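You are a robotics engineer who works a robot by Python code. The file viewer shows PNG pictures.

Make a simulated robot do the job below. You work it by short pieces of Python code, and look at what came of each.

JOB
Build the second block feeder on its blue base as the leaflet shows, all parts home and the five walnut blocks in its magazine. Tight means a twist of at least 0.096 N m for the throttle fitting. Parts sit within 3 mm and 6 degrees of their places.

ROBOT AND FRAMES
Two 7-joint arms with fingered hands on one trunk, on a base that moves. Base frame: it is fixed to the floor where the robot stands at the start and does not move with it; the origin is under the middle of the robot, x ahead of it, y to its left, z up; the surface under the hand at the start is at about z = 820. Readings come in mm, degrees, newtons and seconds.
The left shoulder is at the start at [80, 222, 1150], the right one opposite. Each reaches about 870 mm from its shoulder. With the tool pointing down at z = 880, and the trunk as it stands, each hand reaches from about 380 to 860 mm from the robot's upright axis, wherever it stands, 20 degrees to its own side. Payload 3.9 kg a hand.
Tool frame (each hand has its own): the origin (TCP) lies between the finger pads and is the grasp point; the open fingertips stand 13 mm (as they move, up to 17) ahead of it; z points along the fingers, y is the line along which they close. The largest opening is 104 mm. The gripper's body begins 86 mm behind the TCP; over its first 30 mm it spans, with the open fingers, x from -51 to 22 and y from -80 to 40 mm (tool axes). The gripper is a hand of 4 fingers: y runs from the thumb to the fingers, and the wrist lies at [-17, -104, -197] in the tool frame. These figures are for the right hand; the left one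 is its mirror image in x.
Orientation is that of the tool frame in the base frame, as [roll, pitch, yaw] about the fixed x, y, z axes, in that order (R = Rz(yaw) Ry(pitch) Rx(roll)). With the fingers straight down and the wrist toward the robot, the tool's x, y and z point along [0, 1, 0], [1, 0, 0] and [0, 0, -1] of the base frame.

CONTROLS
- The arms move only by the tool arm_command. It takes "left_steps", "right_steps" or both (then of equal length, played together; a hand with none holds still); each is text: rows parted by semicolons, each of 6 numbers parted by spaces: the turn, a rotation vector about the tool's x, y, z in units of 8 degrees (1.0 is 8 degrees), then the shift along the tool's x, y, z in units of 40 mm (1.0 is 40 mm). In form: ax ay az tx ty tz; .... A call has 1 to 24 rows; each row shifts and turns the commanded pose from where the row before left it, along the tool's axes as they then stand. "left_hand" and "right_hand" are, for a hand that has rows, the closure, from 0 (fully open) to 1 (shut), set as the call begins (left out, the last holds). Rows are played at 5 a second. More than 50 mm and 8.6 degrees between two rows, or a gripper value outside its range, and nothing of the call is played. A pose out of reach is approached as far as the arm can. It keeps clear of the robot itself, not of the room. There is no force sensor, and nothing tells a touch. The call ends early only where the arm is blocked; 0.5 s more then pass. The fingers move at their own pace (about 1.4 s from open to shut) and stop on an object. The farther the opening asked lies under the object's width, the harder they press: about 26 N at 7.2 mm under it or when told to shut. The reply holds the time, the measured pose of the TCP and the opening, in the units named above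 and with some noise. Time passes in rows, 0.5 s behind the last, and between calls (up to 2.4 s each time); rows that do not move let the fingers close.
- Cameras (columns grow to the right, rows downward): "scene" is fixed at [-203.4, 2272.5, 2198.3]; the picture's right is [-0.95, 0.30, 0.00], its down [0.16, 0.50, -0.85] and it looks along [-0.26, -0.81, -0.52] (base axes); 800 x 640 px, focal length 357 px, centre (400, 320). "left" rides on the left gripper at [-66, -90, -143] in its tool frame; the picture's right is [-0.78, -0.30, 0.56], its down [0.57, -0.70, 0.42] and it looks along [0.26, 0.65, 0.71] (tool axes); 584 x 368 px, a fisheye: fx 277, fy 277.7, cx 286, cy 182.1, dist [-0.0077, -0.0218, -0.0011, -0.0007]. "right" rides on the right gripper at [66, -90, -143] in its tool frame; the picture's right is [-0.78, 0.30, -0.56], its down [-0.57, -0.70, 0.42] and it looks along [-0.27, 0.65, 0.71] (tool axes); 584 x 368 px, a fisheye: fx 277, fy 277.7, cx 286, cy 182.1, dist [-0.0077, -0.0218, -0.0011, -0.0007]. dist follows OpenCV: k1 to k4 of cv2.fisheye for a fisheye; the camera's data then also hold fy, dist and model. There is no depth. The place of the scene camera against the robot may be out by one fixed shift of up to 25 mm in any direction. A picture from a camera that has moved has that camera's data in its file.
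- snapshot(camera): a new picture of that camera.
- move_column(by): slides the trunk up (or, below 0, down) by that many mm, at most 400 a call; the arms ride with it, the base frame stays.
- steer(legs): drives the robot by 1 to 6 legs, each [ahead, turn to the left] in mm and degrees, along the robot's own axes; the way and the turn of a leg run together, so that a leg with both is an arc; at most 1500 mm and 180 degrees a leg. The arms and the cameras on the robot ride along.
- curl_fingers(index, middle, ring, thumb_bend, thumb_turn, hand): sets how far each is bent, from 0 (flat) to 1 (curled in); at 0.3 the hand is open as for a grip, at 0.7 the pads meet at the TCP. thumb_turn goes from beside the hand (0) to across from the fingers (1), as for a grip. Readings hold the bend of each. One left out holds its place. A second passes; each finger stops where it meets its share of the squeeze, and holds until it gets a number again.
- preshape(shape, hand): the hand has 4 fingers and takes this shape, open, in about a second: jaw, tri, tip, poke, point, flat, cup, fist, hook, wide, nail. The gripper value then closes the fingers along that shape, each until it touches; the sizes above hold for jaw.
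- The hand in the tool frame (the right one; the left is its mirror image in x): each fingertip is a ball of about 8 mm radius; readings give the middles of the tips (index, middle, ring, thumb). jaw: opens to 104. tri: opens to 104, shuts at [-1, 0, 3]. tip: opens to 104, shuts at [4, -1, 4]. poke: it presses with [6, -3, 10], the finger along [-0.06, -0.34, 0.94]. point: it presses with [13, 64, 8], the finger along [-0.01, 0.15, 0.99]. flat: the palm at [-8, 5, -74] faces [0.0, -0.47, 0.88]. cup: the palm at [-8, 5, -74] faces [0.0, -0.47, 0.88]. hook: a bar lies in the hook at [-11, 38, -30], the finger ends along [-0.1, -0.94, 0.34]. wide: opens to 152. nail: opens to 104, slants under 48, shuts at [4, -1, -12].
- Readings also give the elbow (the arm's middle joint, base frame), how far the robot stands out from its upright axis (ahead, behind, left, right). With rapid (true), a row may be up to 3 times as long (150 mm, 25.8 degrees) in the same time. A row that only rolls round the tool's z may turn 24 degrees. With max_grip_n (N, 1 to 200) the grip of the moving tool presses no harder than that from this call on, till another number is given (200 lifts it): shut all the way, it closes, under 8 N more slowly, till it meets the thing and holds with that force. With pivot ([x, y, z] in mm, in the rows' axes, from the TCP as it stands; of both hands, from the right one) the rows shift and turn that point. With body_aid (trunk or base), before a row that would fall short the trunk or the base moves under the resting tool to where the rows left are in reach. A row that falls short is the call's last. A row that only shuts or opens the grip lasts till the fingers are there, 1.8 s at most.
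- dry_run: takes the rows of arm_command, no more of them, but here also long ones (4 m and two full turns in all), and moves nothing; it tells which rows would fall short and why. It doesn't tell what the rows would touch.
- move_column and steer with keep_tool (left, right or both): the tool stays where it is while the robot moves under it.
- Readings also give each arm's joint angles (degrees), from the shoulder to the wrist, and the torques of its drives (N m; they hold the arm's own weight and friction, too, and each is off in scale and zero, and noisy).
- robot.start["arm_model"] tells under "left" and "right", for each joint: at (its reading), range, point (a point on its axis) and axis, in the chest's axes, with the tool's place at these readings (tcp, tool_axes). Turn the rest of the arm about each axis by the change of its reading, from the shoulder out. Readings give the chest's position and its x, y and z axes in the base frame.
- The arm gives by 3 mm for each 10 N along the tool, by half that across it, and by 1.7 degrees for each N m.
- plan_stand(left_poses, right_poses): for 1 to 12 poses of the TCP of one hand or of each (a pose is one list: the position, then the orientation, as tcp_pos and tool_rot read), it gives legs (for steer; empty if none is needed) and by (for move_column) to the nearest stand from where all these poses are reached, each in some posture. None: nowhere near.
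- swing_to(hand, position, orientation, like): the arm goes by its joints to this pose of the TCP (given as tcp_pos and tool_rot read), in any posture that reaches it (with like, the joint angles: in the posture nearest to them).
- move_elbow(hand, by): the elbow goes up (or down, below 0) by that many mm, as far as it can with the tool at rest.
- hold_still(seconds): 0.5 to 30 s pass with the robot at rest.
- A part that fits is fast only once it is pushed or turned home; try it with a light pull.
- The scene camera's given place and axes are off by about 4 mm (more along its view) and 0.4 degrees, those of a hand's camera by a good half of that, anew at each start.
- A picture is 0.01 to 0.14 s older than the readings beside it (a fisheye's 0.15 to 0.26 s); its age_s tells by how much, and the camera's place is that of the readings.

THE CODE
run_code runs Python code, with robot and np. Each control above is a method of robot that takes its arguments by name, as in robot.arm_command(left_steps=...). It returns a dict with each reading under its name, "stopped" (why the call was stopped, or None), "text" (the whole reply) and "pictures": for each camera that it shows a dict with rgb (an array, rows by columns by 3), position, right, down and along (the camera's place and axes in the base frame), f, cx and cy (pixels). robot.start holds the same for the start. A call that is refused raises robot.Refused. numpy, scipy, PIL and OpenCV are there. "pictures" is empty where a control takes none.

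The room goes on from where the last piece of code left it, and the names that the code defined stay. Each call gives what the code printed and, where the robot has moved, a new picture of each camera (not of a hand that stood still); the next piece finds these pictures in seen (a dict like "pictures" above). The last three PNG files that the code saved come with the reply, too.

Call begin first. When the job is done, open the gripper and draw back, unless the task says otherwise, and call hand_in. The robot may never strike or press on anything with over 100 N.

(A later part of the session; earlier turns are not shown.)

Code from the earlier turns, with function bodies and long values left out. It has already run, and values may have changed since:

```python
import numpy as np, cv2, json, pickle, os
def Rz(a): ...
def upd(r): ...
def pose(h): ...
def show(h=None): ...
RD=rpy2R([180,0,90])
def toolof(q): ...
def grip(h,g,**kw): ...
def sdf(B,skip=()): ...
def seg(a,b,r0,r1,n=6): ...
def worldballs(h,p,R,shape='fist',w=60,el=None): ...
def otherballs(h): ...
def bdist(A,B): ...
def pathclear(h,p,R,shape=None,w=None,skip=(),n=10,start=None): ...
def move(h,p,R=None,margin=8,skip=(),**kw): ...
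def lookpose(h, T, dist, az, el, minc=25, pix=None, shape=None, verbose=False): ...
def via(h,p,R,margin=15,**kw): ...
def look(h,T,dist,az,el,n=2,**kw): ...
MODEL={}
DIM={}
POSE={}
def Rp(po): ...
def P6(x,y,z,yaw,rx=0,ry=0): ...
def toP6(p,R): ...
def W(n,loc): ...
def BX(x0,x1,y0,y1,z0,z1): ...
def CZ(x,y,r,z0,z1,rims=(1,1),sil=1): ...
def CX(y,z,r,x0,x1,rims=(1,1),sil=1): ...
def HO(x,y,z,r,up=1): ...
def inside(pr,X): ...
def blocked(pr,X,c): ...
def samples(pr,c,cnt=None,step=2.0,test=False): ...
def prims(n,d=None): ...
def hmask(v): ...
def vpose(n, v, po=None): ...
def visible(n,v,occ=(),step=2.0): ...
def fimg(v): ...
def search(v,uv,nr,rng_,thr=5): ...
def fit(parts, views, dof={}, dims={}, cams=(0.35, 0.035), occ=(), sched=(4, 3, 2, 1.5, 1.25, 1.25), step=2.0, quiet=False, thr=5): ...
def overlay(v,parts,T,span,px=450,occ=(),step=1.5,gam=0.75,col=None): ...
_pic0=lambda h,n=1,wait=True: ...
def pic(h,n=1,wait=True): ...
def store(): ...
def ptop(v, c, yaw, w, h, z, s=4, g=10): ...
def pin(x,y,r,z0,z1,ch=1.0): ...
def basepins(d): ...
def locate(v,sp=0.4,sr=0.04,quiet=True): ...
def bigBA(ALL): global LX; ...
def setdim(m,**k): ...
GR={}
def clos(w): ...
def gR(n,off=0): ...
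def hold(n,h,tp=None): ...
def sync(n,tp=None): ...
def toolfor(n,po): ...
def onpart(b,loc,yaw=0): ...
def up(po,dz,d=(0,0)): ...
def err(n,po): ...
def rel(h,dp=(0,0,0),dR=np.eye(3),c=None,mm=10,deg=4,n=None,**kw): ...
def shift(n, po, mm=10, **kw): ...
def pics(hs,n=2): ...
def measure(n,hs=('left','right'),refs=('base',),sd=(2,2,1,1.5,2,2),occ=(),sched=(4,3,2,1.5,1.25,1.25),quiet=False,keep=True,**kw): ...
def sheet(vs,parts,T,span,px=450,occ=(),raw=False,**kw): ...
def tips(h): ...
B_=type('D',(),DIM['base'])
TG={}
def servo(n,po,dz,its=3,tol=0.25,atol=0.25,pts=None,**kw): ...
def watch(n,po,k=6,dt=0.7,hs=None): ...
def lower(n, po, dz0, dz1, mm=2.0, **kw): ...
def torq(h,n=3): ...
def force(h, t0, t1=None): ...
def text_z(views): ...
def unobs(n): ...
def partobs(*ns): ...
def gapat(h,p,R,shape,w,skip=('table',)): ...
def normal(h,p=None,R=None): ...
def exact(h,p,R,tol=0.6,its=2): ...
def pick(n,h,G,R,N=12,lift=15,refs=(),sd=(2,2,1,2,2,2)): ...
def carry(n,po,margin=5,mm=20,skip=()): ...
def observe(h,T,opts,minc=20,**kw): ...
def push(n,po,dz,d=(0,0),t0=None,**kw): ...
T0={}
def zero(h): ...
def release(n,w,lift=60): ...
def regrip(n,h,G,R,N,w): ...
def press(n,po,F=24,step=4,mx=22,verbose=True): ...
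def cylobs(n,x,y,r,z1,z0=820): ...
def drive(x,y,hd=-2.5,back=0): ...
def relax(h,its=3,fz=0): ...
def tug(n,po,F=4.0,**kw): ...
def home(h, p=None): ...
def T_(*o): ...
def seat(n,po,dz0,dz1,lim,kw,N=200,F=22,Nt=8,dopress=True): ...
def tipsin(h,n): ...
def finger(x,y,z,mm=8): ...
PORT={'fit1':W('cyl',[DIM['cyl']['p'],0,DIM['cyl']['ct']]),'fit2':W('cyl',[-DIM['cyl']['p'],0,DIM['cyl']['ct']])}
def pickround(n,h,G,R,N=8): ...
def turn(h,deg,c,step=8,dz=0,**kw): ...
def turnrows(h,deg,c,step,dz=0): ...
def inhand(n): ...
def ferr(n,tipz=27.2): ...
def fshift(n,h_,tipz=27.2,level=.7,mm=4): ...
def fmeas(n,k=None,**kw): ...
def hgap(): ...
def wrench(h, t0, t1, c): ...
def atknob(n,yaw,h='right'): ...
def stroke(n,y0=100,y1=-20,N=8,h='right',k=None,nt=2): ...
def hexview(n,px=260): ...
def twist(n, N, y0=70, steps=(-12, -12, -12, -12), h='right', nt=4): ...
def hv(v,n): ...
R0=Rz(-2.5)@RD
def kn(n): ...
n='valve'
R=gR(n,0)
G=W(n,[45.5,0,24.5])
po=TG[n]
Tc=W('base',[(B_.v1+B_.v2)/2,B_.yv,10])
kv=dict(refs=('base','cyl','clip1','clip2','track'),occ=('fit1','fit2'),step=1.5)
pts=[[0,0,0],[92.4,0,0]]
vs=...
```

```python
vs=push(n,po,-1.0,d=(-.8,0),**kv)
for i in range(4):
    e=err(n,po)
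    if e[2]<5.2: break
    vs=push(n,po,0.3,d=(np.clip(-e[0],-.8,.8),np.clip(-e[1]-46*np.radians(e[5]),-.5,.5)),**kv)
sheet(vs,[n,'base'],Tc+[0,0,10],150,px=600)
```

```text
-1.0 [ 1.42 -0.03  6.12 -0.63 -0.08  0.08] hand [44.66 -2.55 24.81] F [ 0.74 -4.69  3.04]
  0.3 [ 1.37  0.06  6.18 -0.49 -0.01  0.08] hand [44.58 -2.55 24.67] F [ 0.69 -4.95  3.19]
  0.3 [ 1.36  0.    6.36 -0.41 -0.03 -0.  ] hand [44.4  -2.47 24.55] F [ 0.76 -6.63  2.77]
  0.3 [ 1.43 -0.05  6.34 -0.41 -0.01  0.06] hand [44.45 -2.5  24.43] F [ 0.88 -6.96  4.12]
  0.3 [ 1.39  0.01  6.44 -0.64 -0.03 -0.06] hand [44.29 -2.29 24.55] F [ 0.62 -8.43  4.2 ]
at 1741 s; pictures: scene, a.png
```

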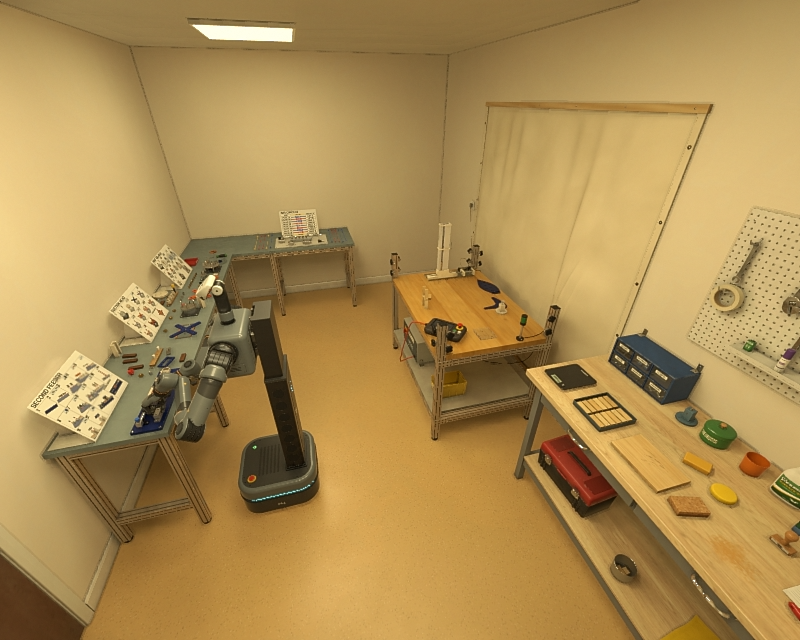

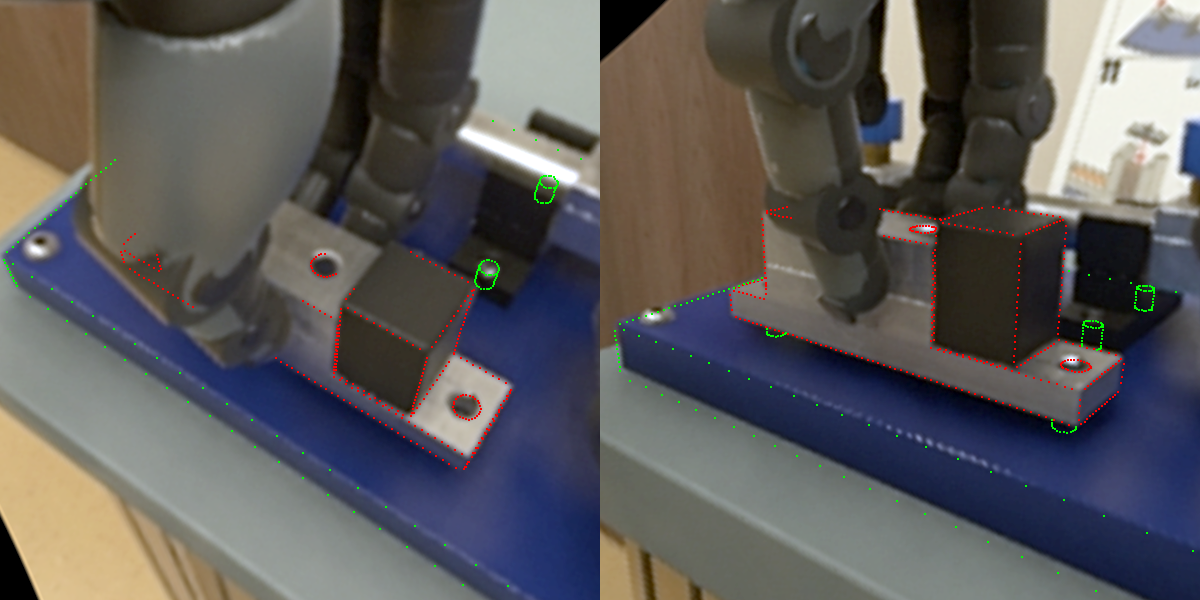

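```python
for i in range(5):
    F=force('left',T0['left'])
    if abs(F[1])<1.2: break
    vs=push(n,po,0.0,d=(np.clip(-F[1]/3,-2,2),0),**kv)
for i in range(4):
    vs=push(n,po,1.5,**kv)
    if vs[0]['F'][2]>7 or err(n,po)[2]<1: break
sheet(vs,[n,'base'],Tc+[0,0,10],150,px=600)
```

```text
0.0 [ 1.4  -0.08  6.4  -0.44 -0.02 -0.01] hand [44.5  -2.41 24.34] F [ 0.66 -5.35  4.79]
  0.0 [ 1.44 -0.04  6.17 -1.26  0.15 -0.08] hand [44.89 -2.69 24.25] F [-0.31 -2.79  4.82]
  0.0 [ 1.51 -0.23  6.12 -0.54  0.23  0.07] hand [45.15 -2.6  24.2 ] F [ 1.41 -1.58  4.85]
  0.0 [ 1.51 -0.13  6.03 -0.11  0.18 -0.05] hand [45.3  -2.52 24.56] F [ 0.33 -0.77  5.28]
  1.5 [ 1.43 -0.26  5.48 -0.32 -0.12 -0.03] hand [45.36 -2.72 24.7 ] F [-0.   -0.03  6.52]
  1.5 [ 1.39  0.36  4.95  0.39 -0.45 -0.26] hand [45.11 -2.56 24.25] F [0.47 0.25 8.74]
at 1747 s; pictures: scene, a.png
```

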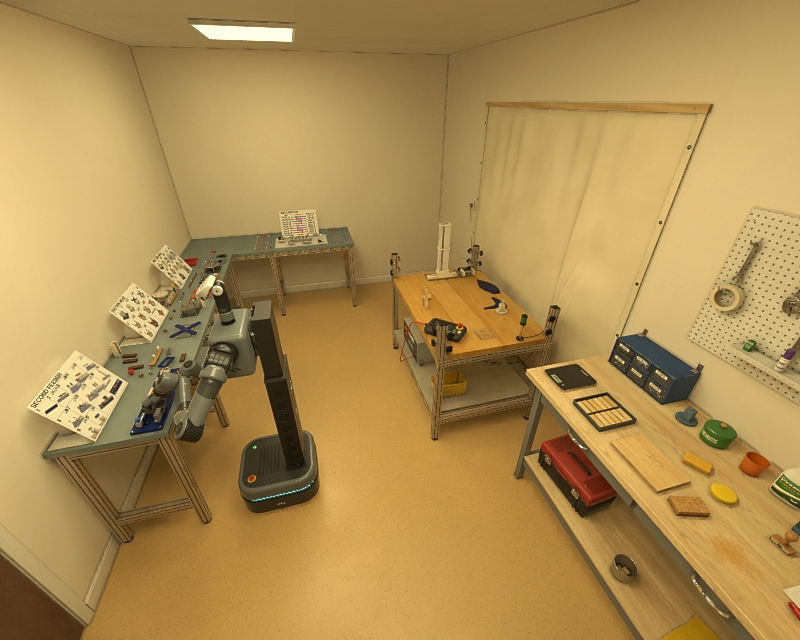

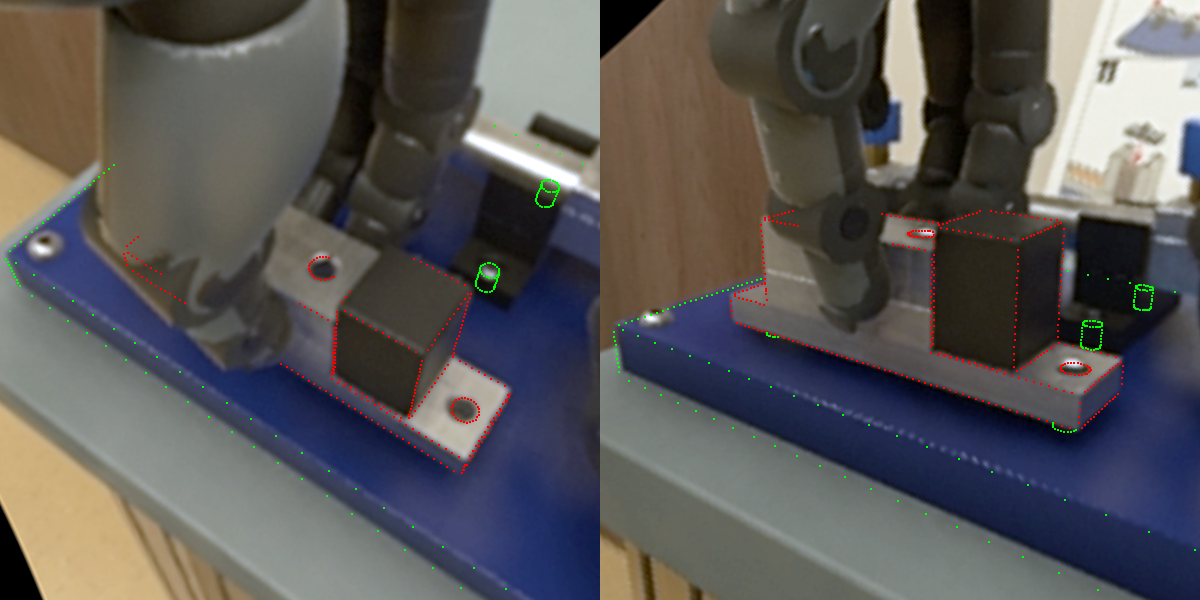

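```python
grip('left',1.0,max_grip_n=200); upd(robot.hold_still(seconds=.5))
for i in range(8):
    vs=push(n,po,2.0,**kv)
    if vs[0]['F'][2]>23: break
sheet(vs,[n,'base'],Tc+[0,0,10],150,px=600)
```

```text
2.0 [ 1.44  0.34  3.02 -0.69 -1.49 -0.32] hand [44.88 -2.83 25.49] F [-0.91  1.22  9.88]
  2.0 [ 1.55  0.13  1.76 -0.49 -2.26 -0.28] hand [44.6  -2.88 25.7 ] F [-0.96  3.15 12.34]
  2.0 [ 1.54  0.2   0.39 -0.   -0.45 -0.25] hand [45.21 -2.97 24.28] F [-0.64  1.91 10.19]
  2.0 [ 1.32  0.2   0.26  0.48 -0.04 -0.22] hand [45.32 -2.76 23.73] F [ 0.74  1.28 14.19]
  2.0 [ 1.49 -0.06  0.4   0.21 -0.07 -0.28] hand [45.16 -2.88 23.44] F [ 0.15  1.39 16.  ]
  2.0 [ 1.36  0.05  0.21  0.34 -0.11 -0.26] hand [45.46 -2.85 23.34] F [-2.12  1.86 19.5 ]
  2.0 [ 1.41 -0.09  0.19  0.21 -0.09 -0.16] hand [45.57 -3.12 23.04] F [-3.11  2.69 23.46]
at 1756 s; pictures: scene, left, a.png
```

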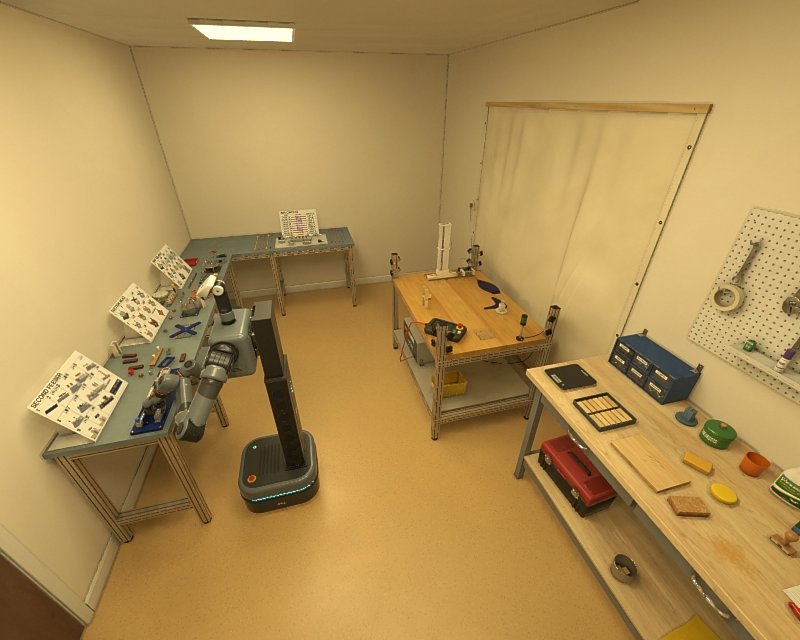

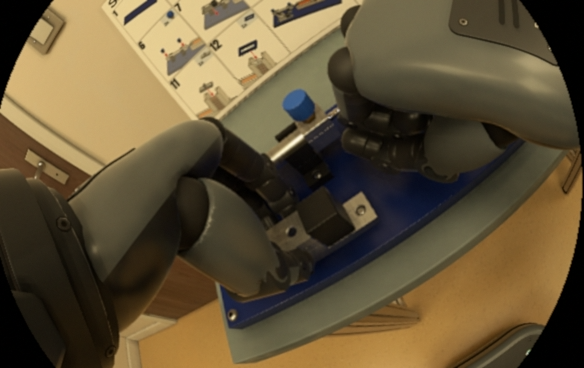

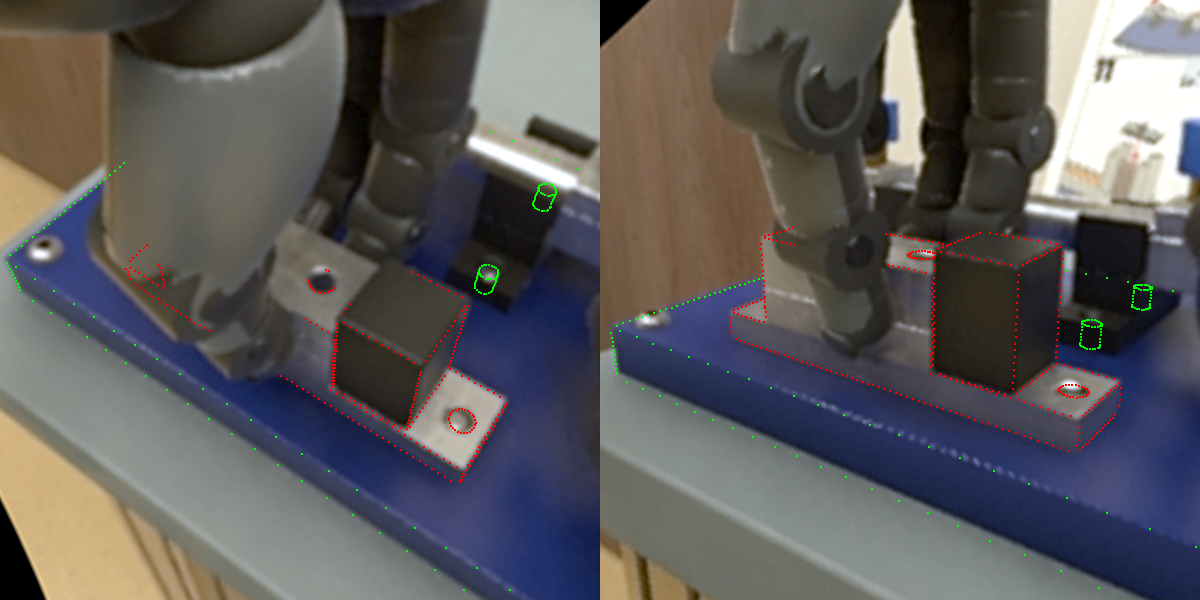

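```python
rel('left',[0,0,8],mm=2); grip('left',1.0,max_grip_n=10)
r=tug(n,po,F=5,**kv)
if r<.6:
    release(n,42,70); vs=measure(n,sd=(1,1,.5,1,1,1),**kv); print(err(n,po)); partobs(n); store()
    sheet(vs,[n,'base'],Tc+[0,0,10],150,px=600)
```

```text
tug 3.0 mm: before [ 1.41 -0.1   0.45  0.36  0.02 -0.05] [-0.1  -0.56 -1.13] 
     after  [ 1.34 -0.01  0.34  0.3  -0.03 -0.07] [-0.67 -0.59 -7.42] part rose -0.1
valve [584.12 738.16 836.31 -92.55   0.21  -0.22] leaf [63, 10]
[ 1.22  0.22  0.3   0.07 -0.22 -0.05]
at 1765 s; pictures: scene, left, a.png
```

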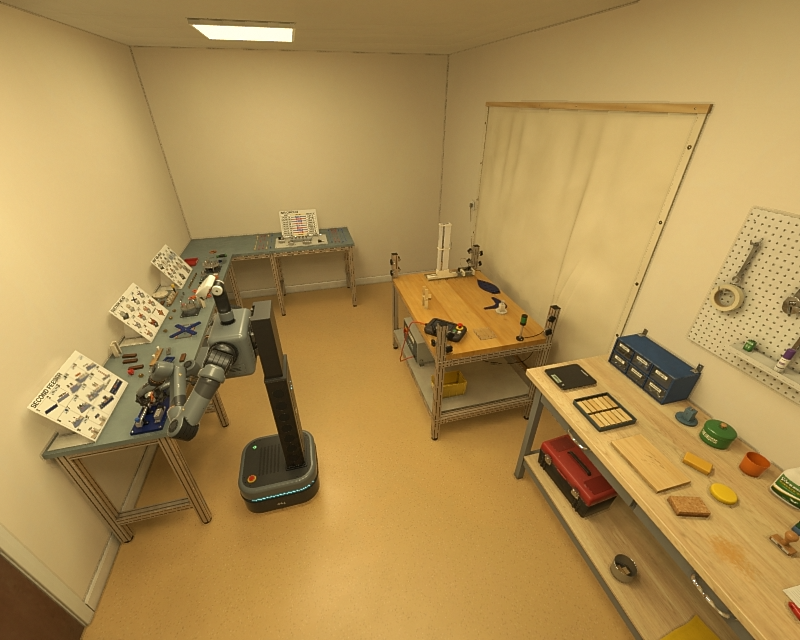

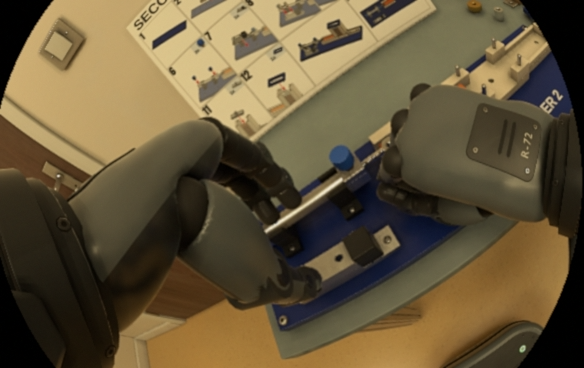

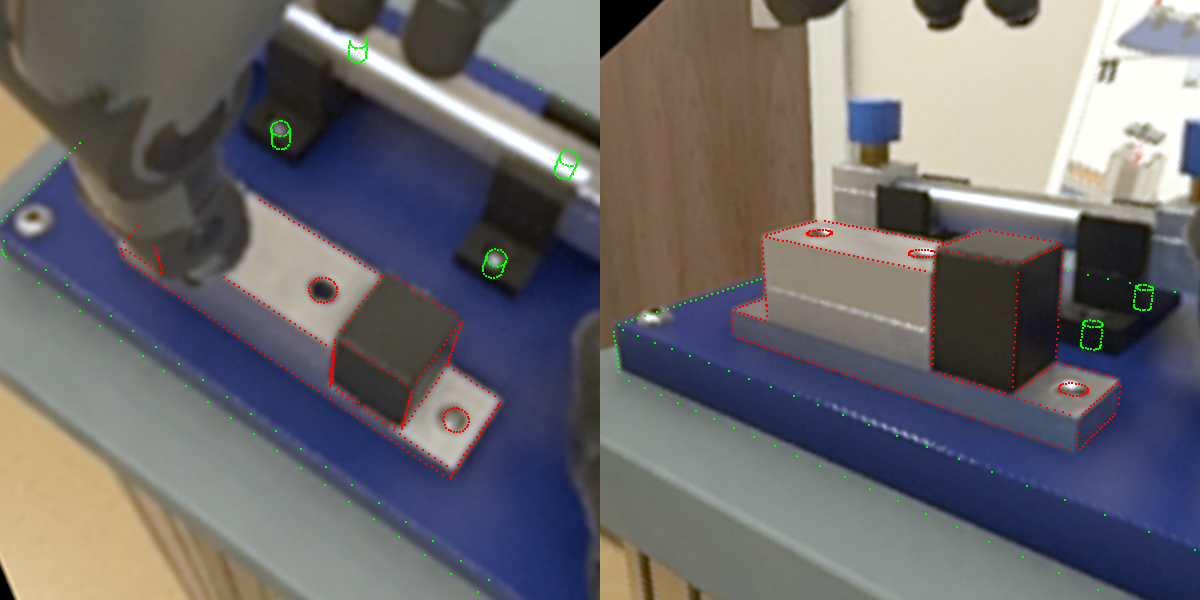

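```python
Tv=W('valve',[35,0,32]); VV=list(vs)
rel('left',[-20,30,40],mm=20); upd(robot.preshape(shape='fist',hand='left'))
rel('right',[-15,-40,70],mm=20)
if observe('right',Tv,[(170,235,50),(190,240,50)]): VV+=pics(['right'],3)
move('right',[620,420,1020],Rz(10)@RD)
for o in [[(170,150,65),(180,150,60)],[(180,120,40),(190,125,40)],[(210,135,16),(220,140,18),(220,130,20)]]:
    if observe('left',Tv,o): VV+=pics(['left'],3)
fit(['valve','base','cyl','clip1','clip2','track','fit1','fit2'],VV,dof={'valve':(.5,.5,.3,.3,.3,.3)},dims={'valve':dict(s1=.5,s2=.5,sr=.3,H=.3,W=.3,b0=.3,b1=.3)},step=1.0,sched=(3,2,1.5,1.25,1.25))
sheet(VV,['valve'],Tv,75,px=400)
```

```text
observer at 170 235 50 [54.5, 49.5, -85.0, 107.5, 5.6, -15.3, 84.3]
observer at 170 150 65 [17.8, 48.3, -34.6, 124.6, 45.9, -59.9, 8.6]
observer at 180 120 40 [9.2, 53.3, -21.5, 120.7, 95.3, -42.4, -45.0]
observer at 210 135 16 [-21.6, 30.7, 0.1, 121.5, 119.4, -34.7, -66.2]
valve [584.35 738.39 835.75 -92.64   0.2   -0.26] sd [0.06 0.05 0.07 0.04 0.08 0.06] n 3710 inl 0.72
base [617.02 541.62 835.33 -92.5    0.14  -0.01] sd [0. 0. 0. 0. 0. 0.] n 1243 inl 0.52
cyl [649.46 695.01 863.59 -92.66   1.59   0.05] sd [0. 0. 0. 0. 0. 0.] n 1958 inl 0.66
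clip1 [650.72 731.33 836.23  86.51  -0.53   0.01] sd [0. 0. 0. 0. 0. 0.] n 1282 inl 0.57
clip2 [647.61 658.38 836.15 -92.9    0.43   0.17] sd [0. 0. 0. 0. 0. 0.] n 1402 inl 0.63
track [643.64 582.86 836.68 -92.39  -0.06  -0.01] sd [0. 0. 0. 0. 0. 0.] n 4123 inl 0.68
fit1 [646.34 636.98 896.39   0.    -0.46  -0.76] sd [0. 0. 0. 0. 0. 0.] n 694 inl 0.76
fit2 [652.12 752.77 896.31   0.    -0.04   0.33] sd [0. 0. 0. 0. 0. 0.] n 617 inl 0.67
valve {'x0': -7.18, 'x1': 98.84, 'W': 22.45, 'f': 7.99, 'b0': 7.63, 'b1': 62.18, 'H': 32.03, 'c1': 83.03, 'cw': 20.62, 'ch': 37.18, 'h2': 92.45, 'hr': 3.17, 's1': 17.87, 's2': 51.78, 'sr': 3.39}
at 1781 s; pictures: scene, right, left, a.png
```

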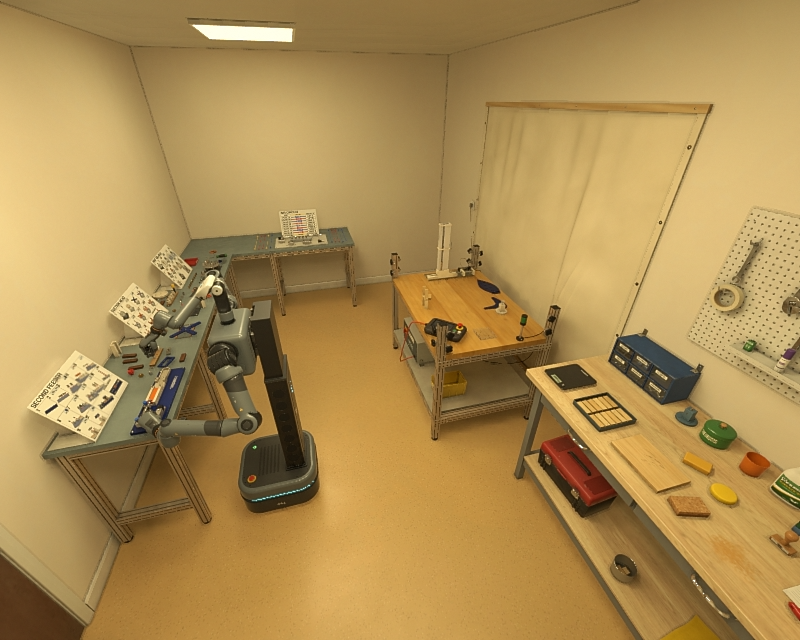

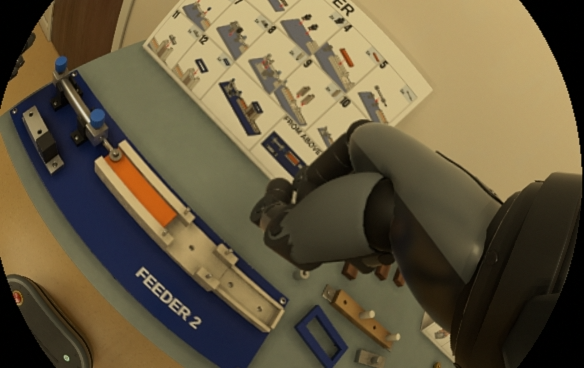

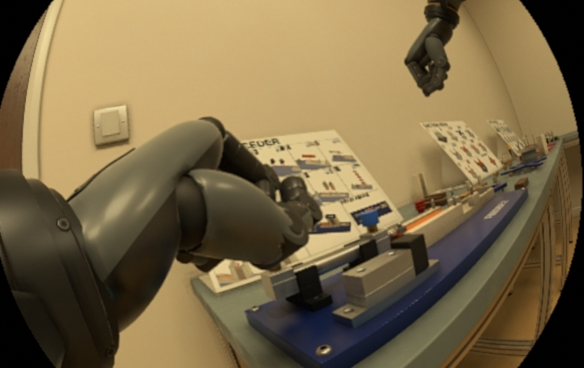

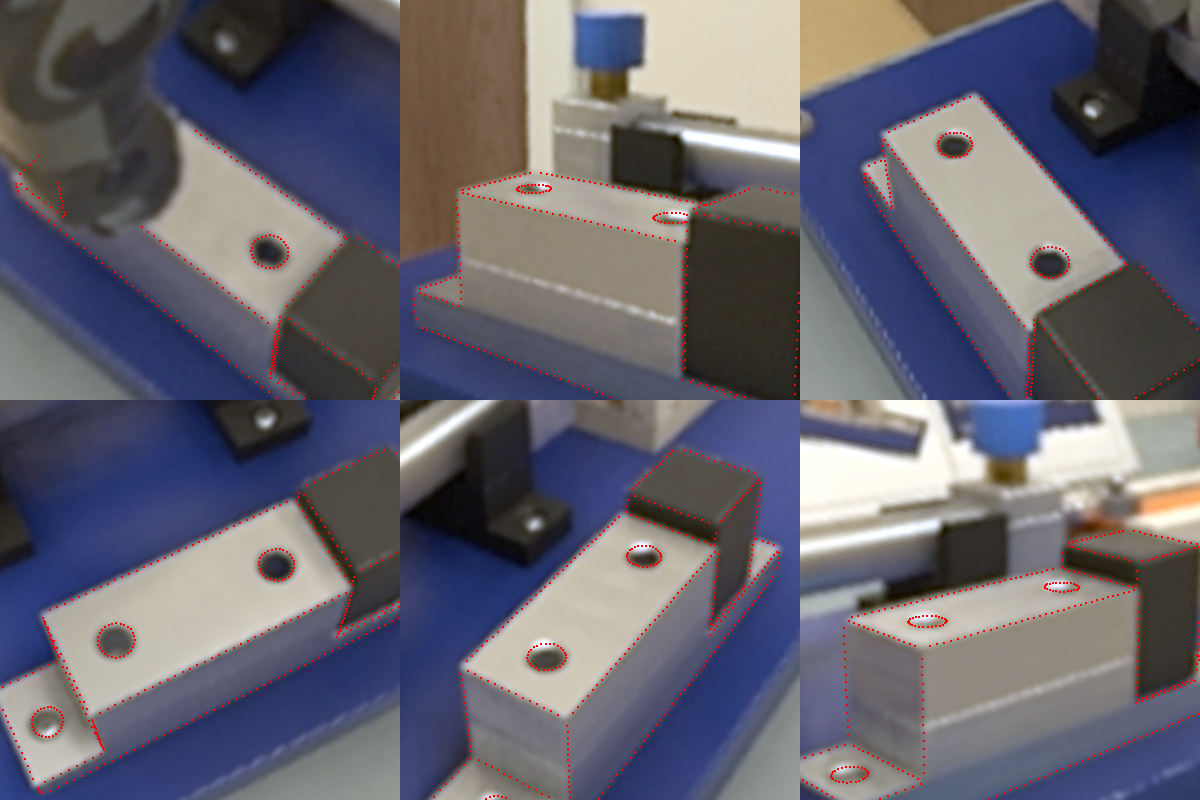

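```python
partobs('valve')
PORT['sil1']=W('valve',[DIM['valve']['s2'],0,DIM['valve']['H']]); PORT['sil2']=W('valve',[DIM['valve']['s1'],0,DIM['valve']['H']]); print(PORT)
n='sil1'
upd(robot.preshape(shape='tri',hand='right')); grip('right',clos(26),max_grip_n=8)
G=W(n,[0,0,-7])-R0@np.array([-1.2,0,3.5])
move('right',G+[0,0,100],R0,margin=10); move('right',G+[0,0,50],R0,margin=10)
vs=measure(n,['right'],refs=('rack','frame','weight'),sd=(1.5,1.5,.4,0,0,0),step=1.2)
G=W(n,[0,0,-7])-R0@np.array([-1.2,0,3.5]); print(gapat('right',G,R0,'tri',26,skip=(n,)))
sheet(vs,[n,'rack','frame'],POSE[n][:3],110,raw=True); show()
```

```text
{'fit1': array([646.35, 636.99, 874.06]), 'fit2': array([651.66, 752.67, 874.02]), 'sil1': array([581.86, 686.82, 868.02]), 'sil2': array([583.42, 720.69, 867.87])}
sil1 [730.6  157.89 860.36   0.     0.     0.  ] leaf [10]
(12.1, 'rack#0')
left [597.7, 760.3, 903.7] [121.4, 19.5, 41.0] w 0.0 q [-21.6, 30.6, 0.2, 121.4, 119.5, -34.9, -66.3] elb [122.7, 1000.1, 960.1]
right [731.1, 159.5, 907.9] [179.7, 0.4, 87.6] w 27.1 q [77.4, 87.1, -104.5, 95.3, 72.2, -24.4, 40.9] elb [307.4, 141.9, 1257.9]
base [117.0, 633.5, -2.5] chest [117.0, 632.1, 1197.9] t 1788.0
at 1788 s; pictures: scene, right, a.png
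```

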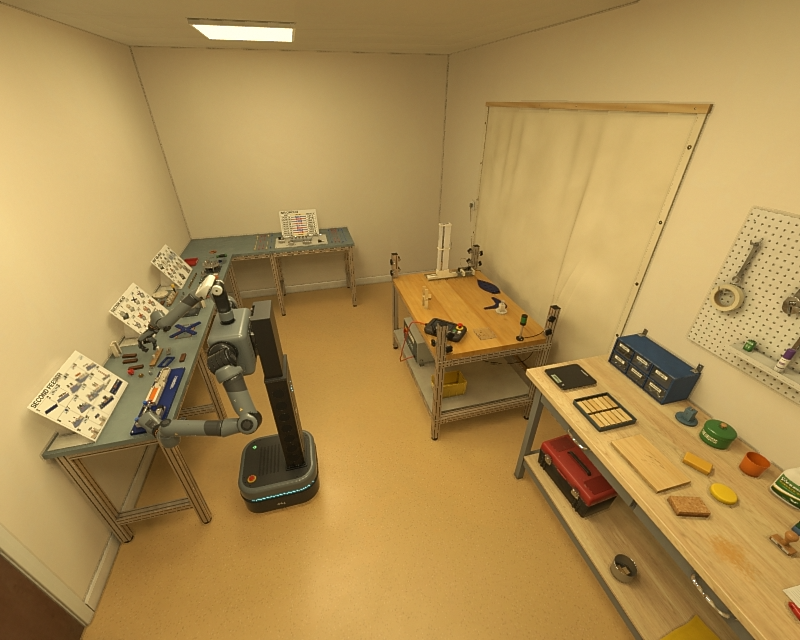

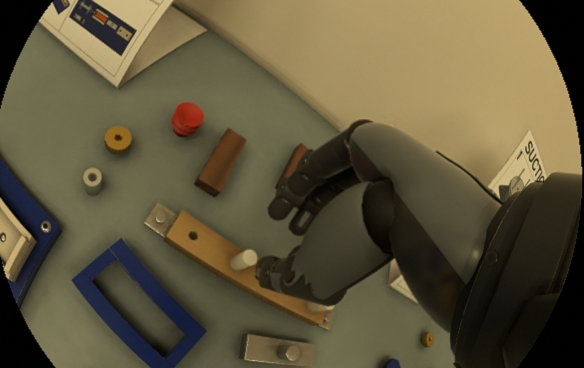

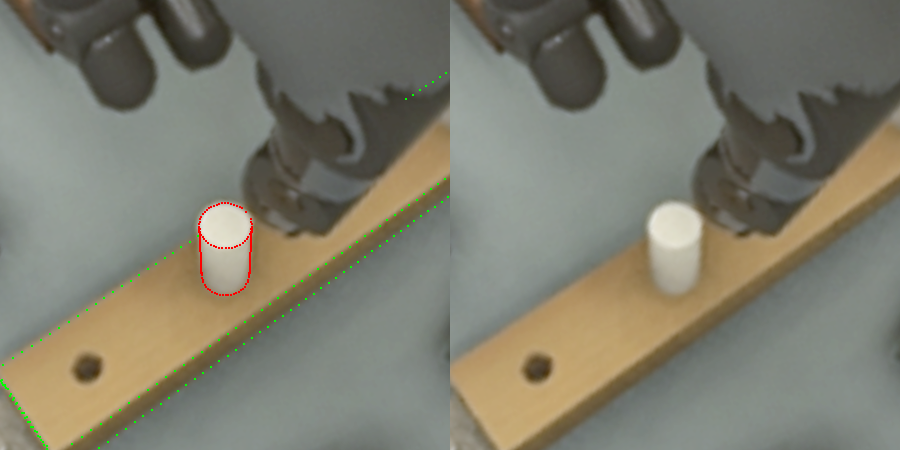

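```python
UNMASK[0]=True
pickround(n,'right',G,R0)
vs=measure(n,['right'],refs=('rack','frame'),sd=(1,1,1,0,1.5,1.5),step=1.2)
sheet(vs,[n,'rack'],POSE[n][:3]-[0,0,15],80,raw=True)
print(gapat('right',PORT[n]+[0,0,22],Rz(30)@RD,'tri',26))
for yaw in (0,20,40,60):
    B=worldballs('right',PORT['sil2']+[0,0,22],Rz(yaw)@RD,'tri',26); print(yaw,bdist(B,otherballs('right')),sdf(B))
```

```text
at [-0.46  0.07  0.4 ]
right w 5.1 [[6.2, 8.9, 4.1], [-10.8, 7.0, 4.5], [-29.4, -5.9, -62.9], [-0.1, -12.8, 1.4]] [0.7, 0.7, 1.0, 0.66, 1.0]
[ 1.16 -0.26 -0.6 ] [ 0.26  0.09 -0.28] [0.09 0.13 0.27] [-0.19 -0.18  0.16] sil1 [729.82 157.73 897.37  -0.02   0.02   1.26] leaf [7] in hand [-1.2  -1.19 -2.82]
(7.7, 'valve#2')
0 27.09002957754064 (np.float64(12.72182833671582), 'valve#1')
20 22.825152375371218 (np.float64(12.277833222621954), 'valve#1')
40 11.295969905980424 (np.float64(11.438141070414225), 'valve#1')
60 -0.24857962967654856 (np.float64(10.948026527378808), 'valve#1')
at 1799 s; pictures: scene, right, a.png
```

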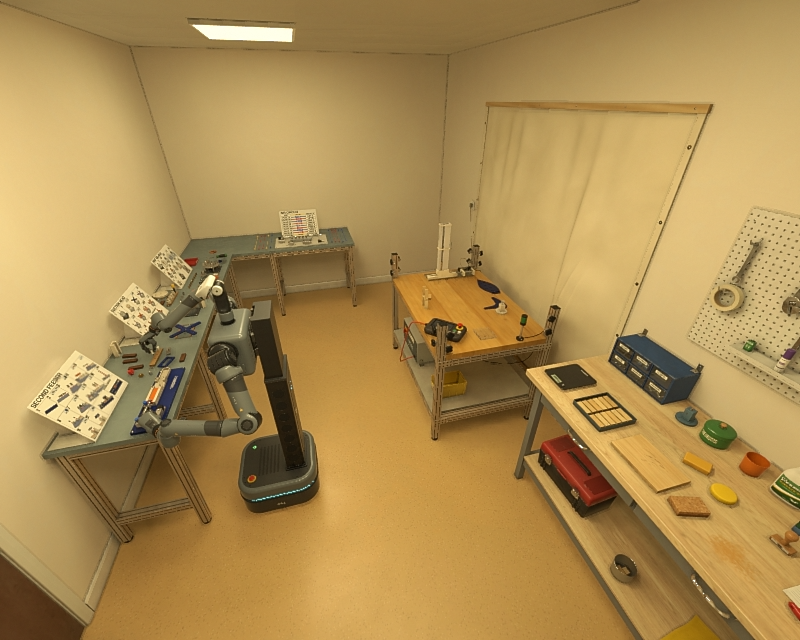

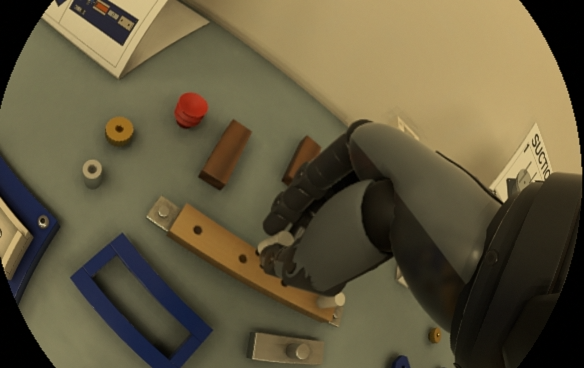

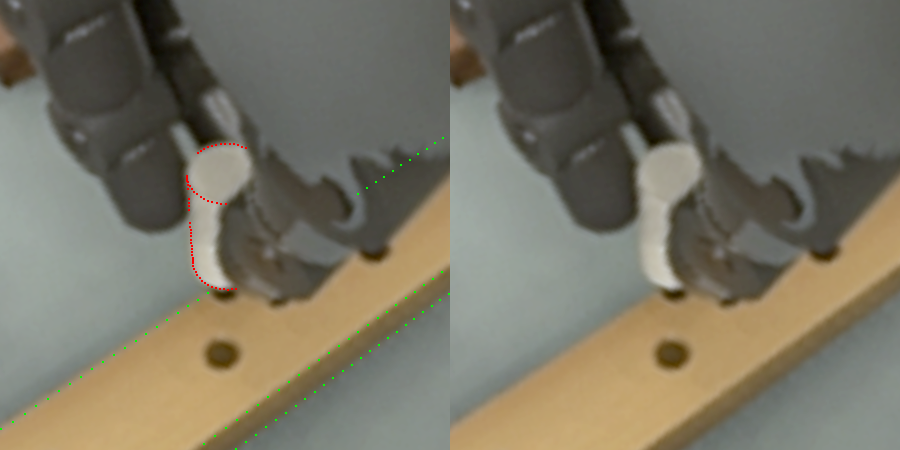

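```python
move('left',pose('left')[0]+[-15,45,-5])
rel('right',[0,0,70],mm=15)
move('right',[640,450,985],Rz(5)@RD,mm=25)
Rq=Rz(5)@RD
tp=PORT[n]+[0,0,25.6+22]-Rq@GR[n][1]
move('right',tp+[0,0,40],Rq,mm=25); move('right',tp,Rq,mm=15); sync(n); print(hgap())
ks=dict(refs=('valve','base','cyl','clip2','track'),step=1.2,thr=4)
vs=measure(n,sd=(1,1,1,0,2,2),**ks)
sheet(vs,[n,'valve'],PORT[n]+[0,0,22],80,raw=True,px=350); show()
```

```text
98.8
sil1 [582.92 686.75 916.51   7.61   1.1   -1.3 ] leaf [0, 78] in hand [-0.86 -1.65 -3.1 ]
left [582.6, 806.6, 898.5] [121.6, 19.5, 41.2] w 0.0 q [-25.1, 30.6, 7.1, 119.4, 125.0, -42.3, -69.2] elb [105.0, 1001.2, 964.9]
right [583.6, 688.0, 912.4] [179.9, -0.1, 94.9] w 5.1 q [88.5, 36.3, -100.3, 122.9, 40.0, -75.1, 111.8] elb [480.1, 328.5, 1222.5]
base [117.0, 633.5, -2.5] chest [118.8, 631.9, 1196.3] t 1808.8
at 1809 s; pictures: scene, right, left, a.png
```

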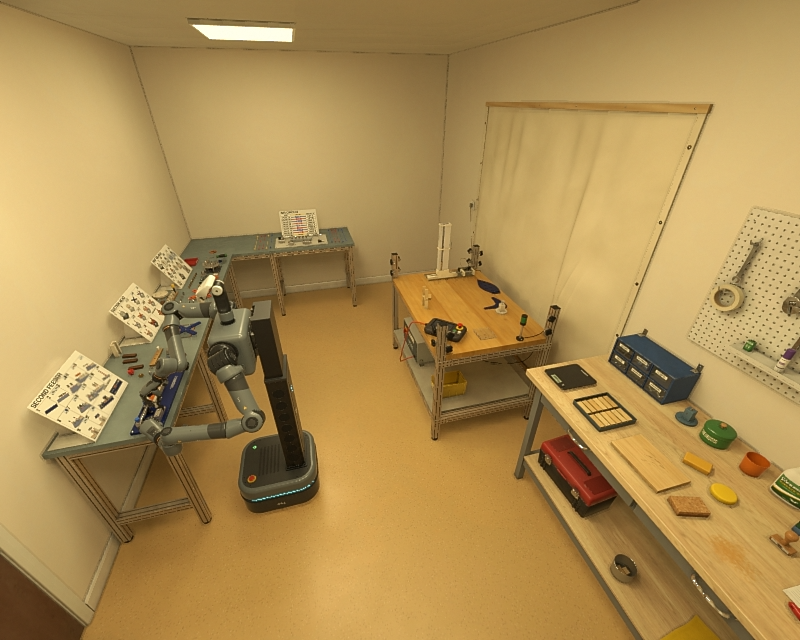

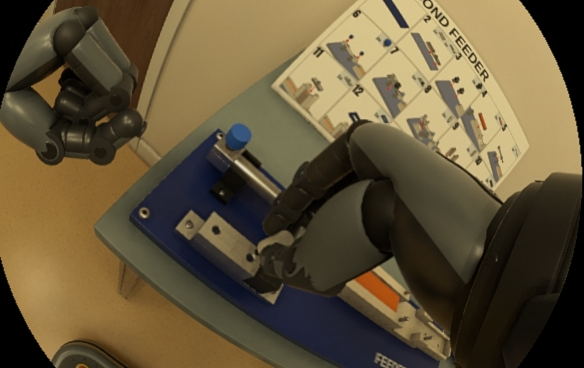

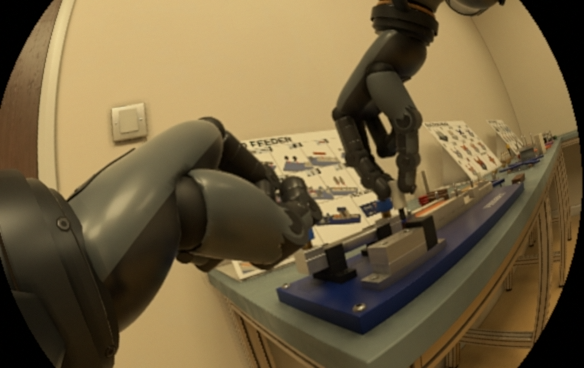

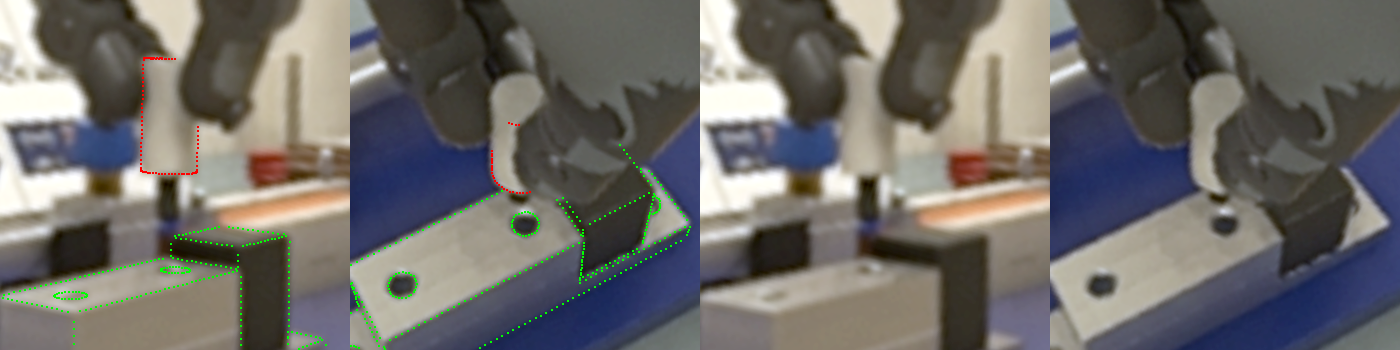

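```python
MODEL['sil']=lambda d:[CZ(0,0,d.r,-d.h,0),CZ(0,0,d.r3,-d.h3,-d.h,rims=(.7,0),sil=1)]
DIM['sil'].update(r3=2.5,h3=36.5)
move('left',pose('left')[0]+[22,-50,3]); print(hgap())
UNMASK[0]=True
vs=pics(['left','right'],4); sync(n,toolof(vs[1]))
fit([n,'valve','base','cyl','clip2','track'],vs,dof={n:(1,1,1,0,2,2)},dims={'sil':dict(r3=.5,h3=2,r=.2,h=.3)},step=1.0,thr=4); hold(n,'right',toolof(vs[1]))
sheet(vs,[n,'valve'],PORT[n]+[0,0,22],70,raw=True,px=350)
```

```text
43.7
sil1 [582.98 686.69 916.5    7.61   0.86  -0.58] sd [0.28 0.29 0.13 0.   0.62 0.52] n 237 inl 0.80
valve [584.35 738.39 835.75 -92.64   0.2   -0.26] sd [0. 0. 0. 0. 0. 0.] n 1266 inl 0.75
base [617.02 541.62 835.33 -92.5    0.14  -0.01] sd [0. 0. 0. 0. 0. 0.] n 751 inl 0.39
cyl [649.46 695.01 863.59 -92.66   1.59   0.05] sd [0. 0. 0. 0. 0. 0.] n 705 inl 0.49
clip2 [647.61 658.38 836.15 -92.9    0.43   0.17] sd [0. 0. 0. 0. 0. 0.] n 169 inl 0.50
track [643.64 582.86 836.68 -92.39  -0.06  -0.01] sd [0. 0. 0. 0. 0. 0.] n 1674 inl 0.70
sil {'r': 6.43, 'h': 25.73, 'r3': 2.53, 'h3': 36.79}
at 1810 s; pictures: scene, left, a.png
```

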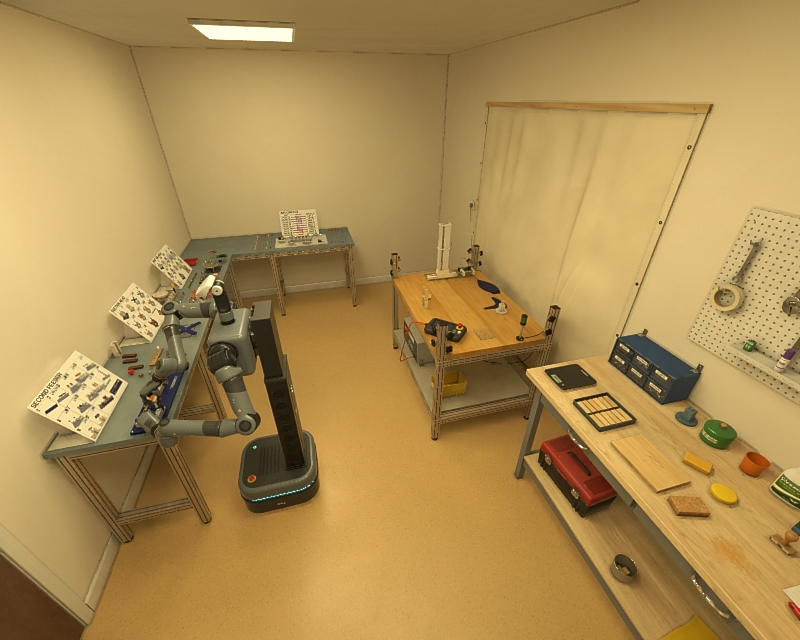

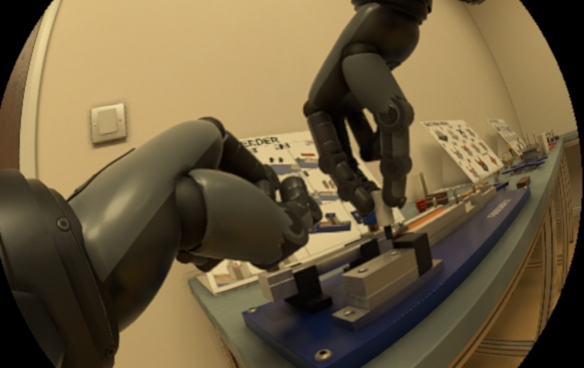

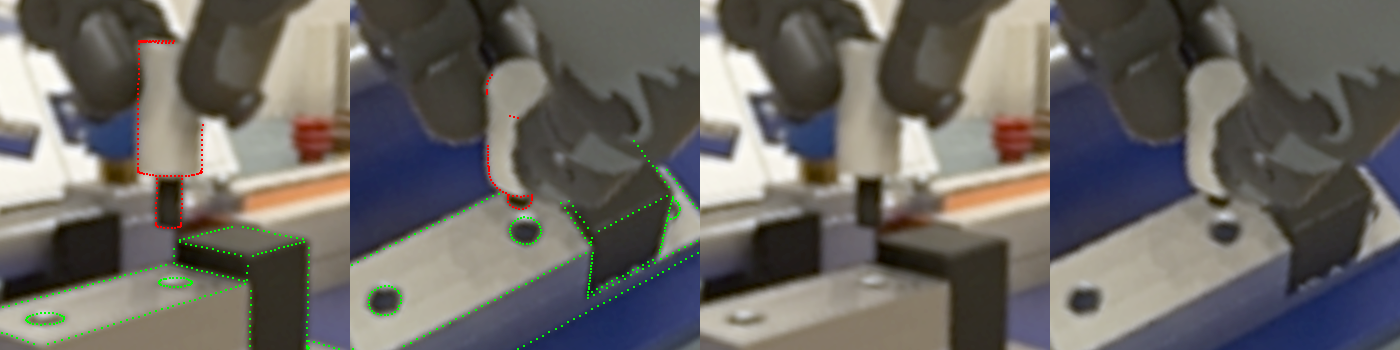

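```python
TZ=36.8
def smeas(n): return measure(n,quiet=True,sd=(1,1,1,0,1.5,1.5),**ks)
def sinsert(n):
    fshift(n,6,tipz=TZ); vs=smeas(n); print(ferr(n,TZ))
    fshift(n,2,tipz=TZ); vs=smeas(n); e=ferr(n,TZ); print(e)
    for k in range(5):
        if np.linalg.norm(e[:2])<.45: break
        rel('right',np.r_[-e[:2]*.7,0],mm=1.5); vs=smeas(n); e=ferr(n,TZ); print(e)
    zero('right')
    if np.linalg.norm(e[:2])<.6:
        for i in range(10):
            rel('right',[0,0,-1.8],mm=1.8); vs=smeas(n); e=ferr(n,TZ); F=force('right',T0['right']); print(e,F,GR[n][1])
            if e[2]<-10.6 or F[2]>4: break
    return vs
vs=sinsert(n)
sheet(vs,[n,'valve'],PORT[n]+[0,0,14],70,raw=True,px=350)
```

```text
[-0.64 -0.08  6.22 -0.01 -0.59]
[ 0.56  0.58  1.37 -0.69 -1.37]
[ 0.24 -0.21  1.31 -0.61 -0.87]
[ 0.23 -0.   -0.45 -0.13 -0.91] [ 0.21  0.07 -0.45] [-1.22 -1.51 -2.77]
[ 0.52 -0.3  -1.99 -0.05 -0.28] [-0.12 -0.52  0.84] [-1.21 -1.44 -2.74]
[ 0.72 -0.57 -4.7  -0.11  0.01] [-0.37 -0.21  0.33] [-1.3  -1.33 -2.51]
[ 0.66 -0.77 -6.29  0.17 -0.08] [ 0.28 -0.03 -0.35] [-1.3  -1.2  -2.49]
[ 0.58 -0.87 -7.3   0.08  0.09] [ 0.06  0.23 -0.44] [-1.27 -1.5  -2.84]
[ 0.47 -0.54 -9.23 -0.17 -0.62] [ 0.04  0.08 -0.28] [-1.37 -1.81 -2.95]
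[  0.12  -0.48 -10.36   0.53   0.29] [-0.58  0.31  1.31] [-1.03 -1.55 -3.32]
[ -0.19  -0.55 -10.6    0.54  -0.16] [-0.86  0.56  2.91] [-1.44 -1.19 -3.97]
[ -0.05  -0.57 -10.76  -0.5    0.85] [0.09 1.1  4.77] [-0.76 -1.44 -3.87]
at 1824 s; pictures: scene, right, a.png
```

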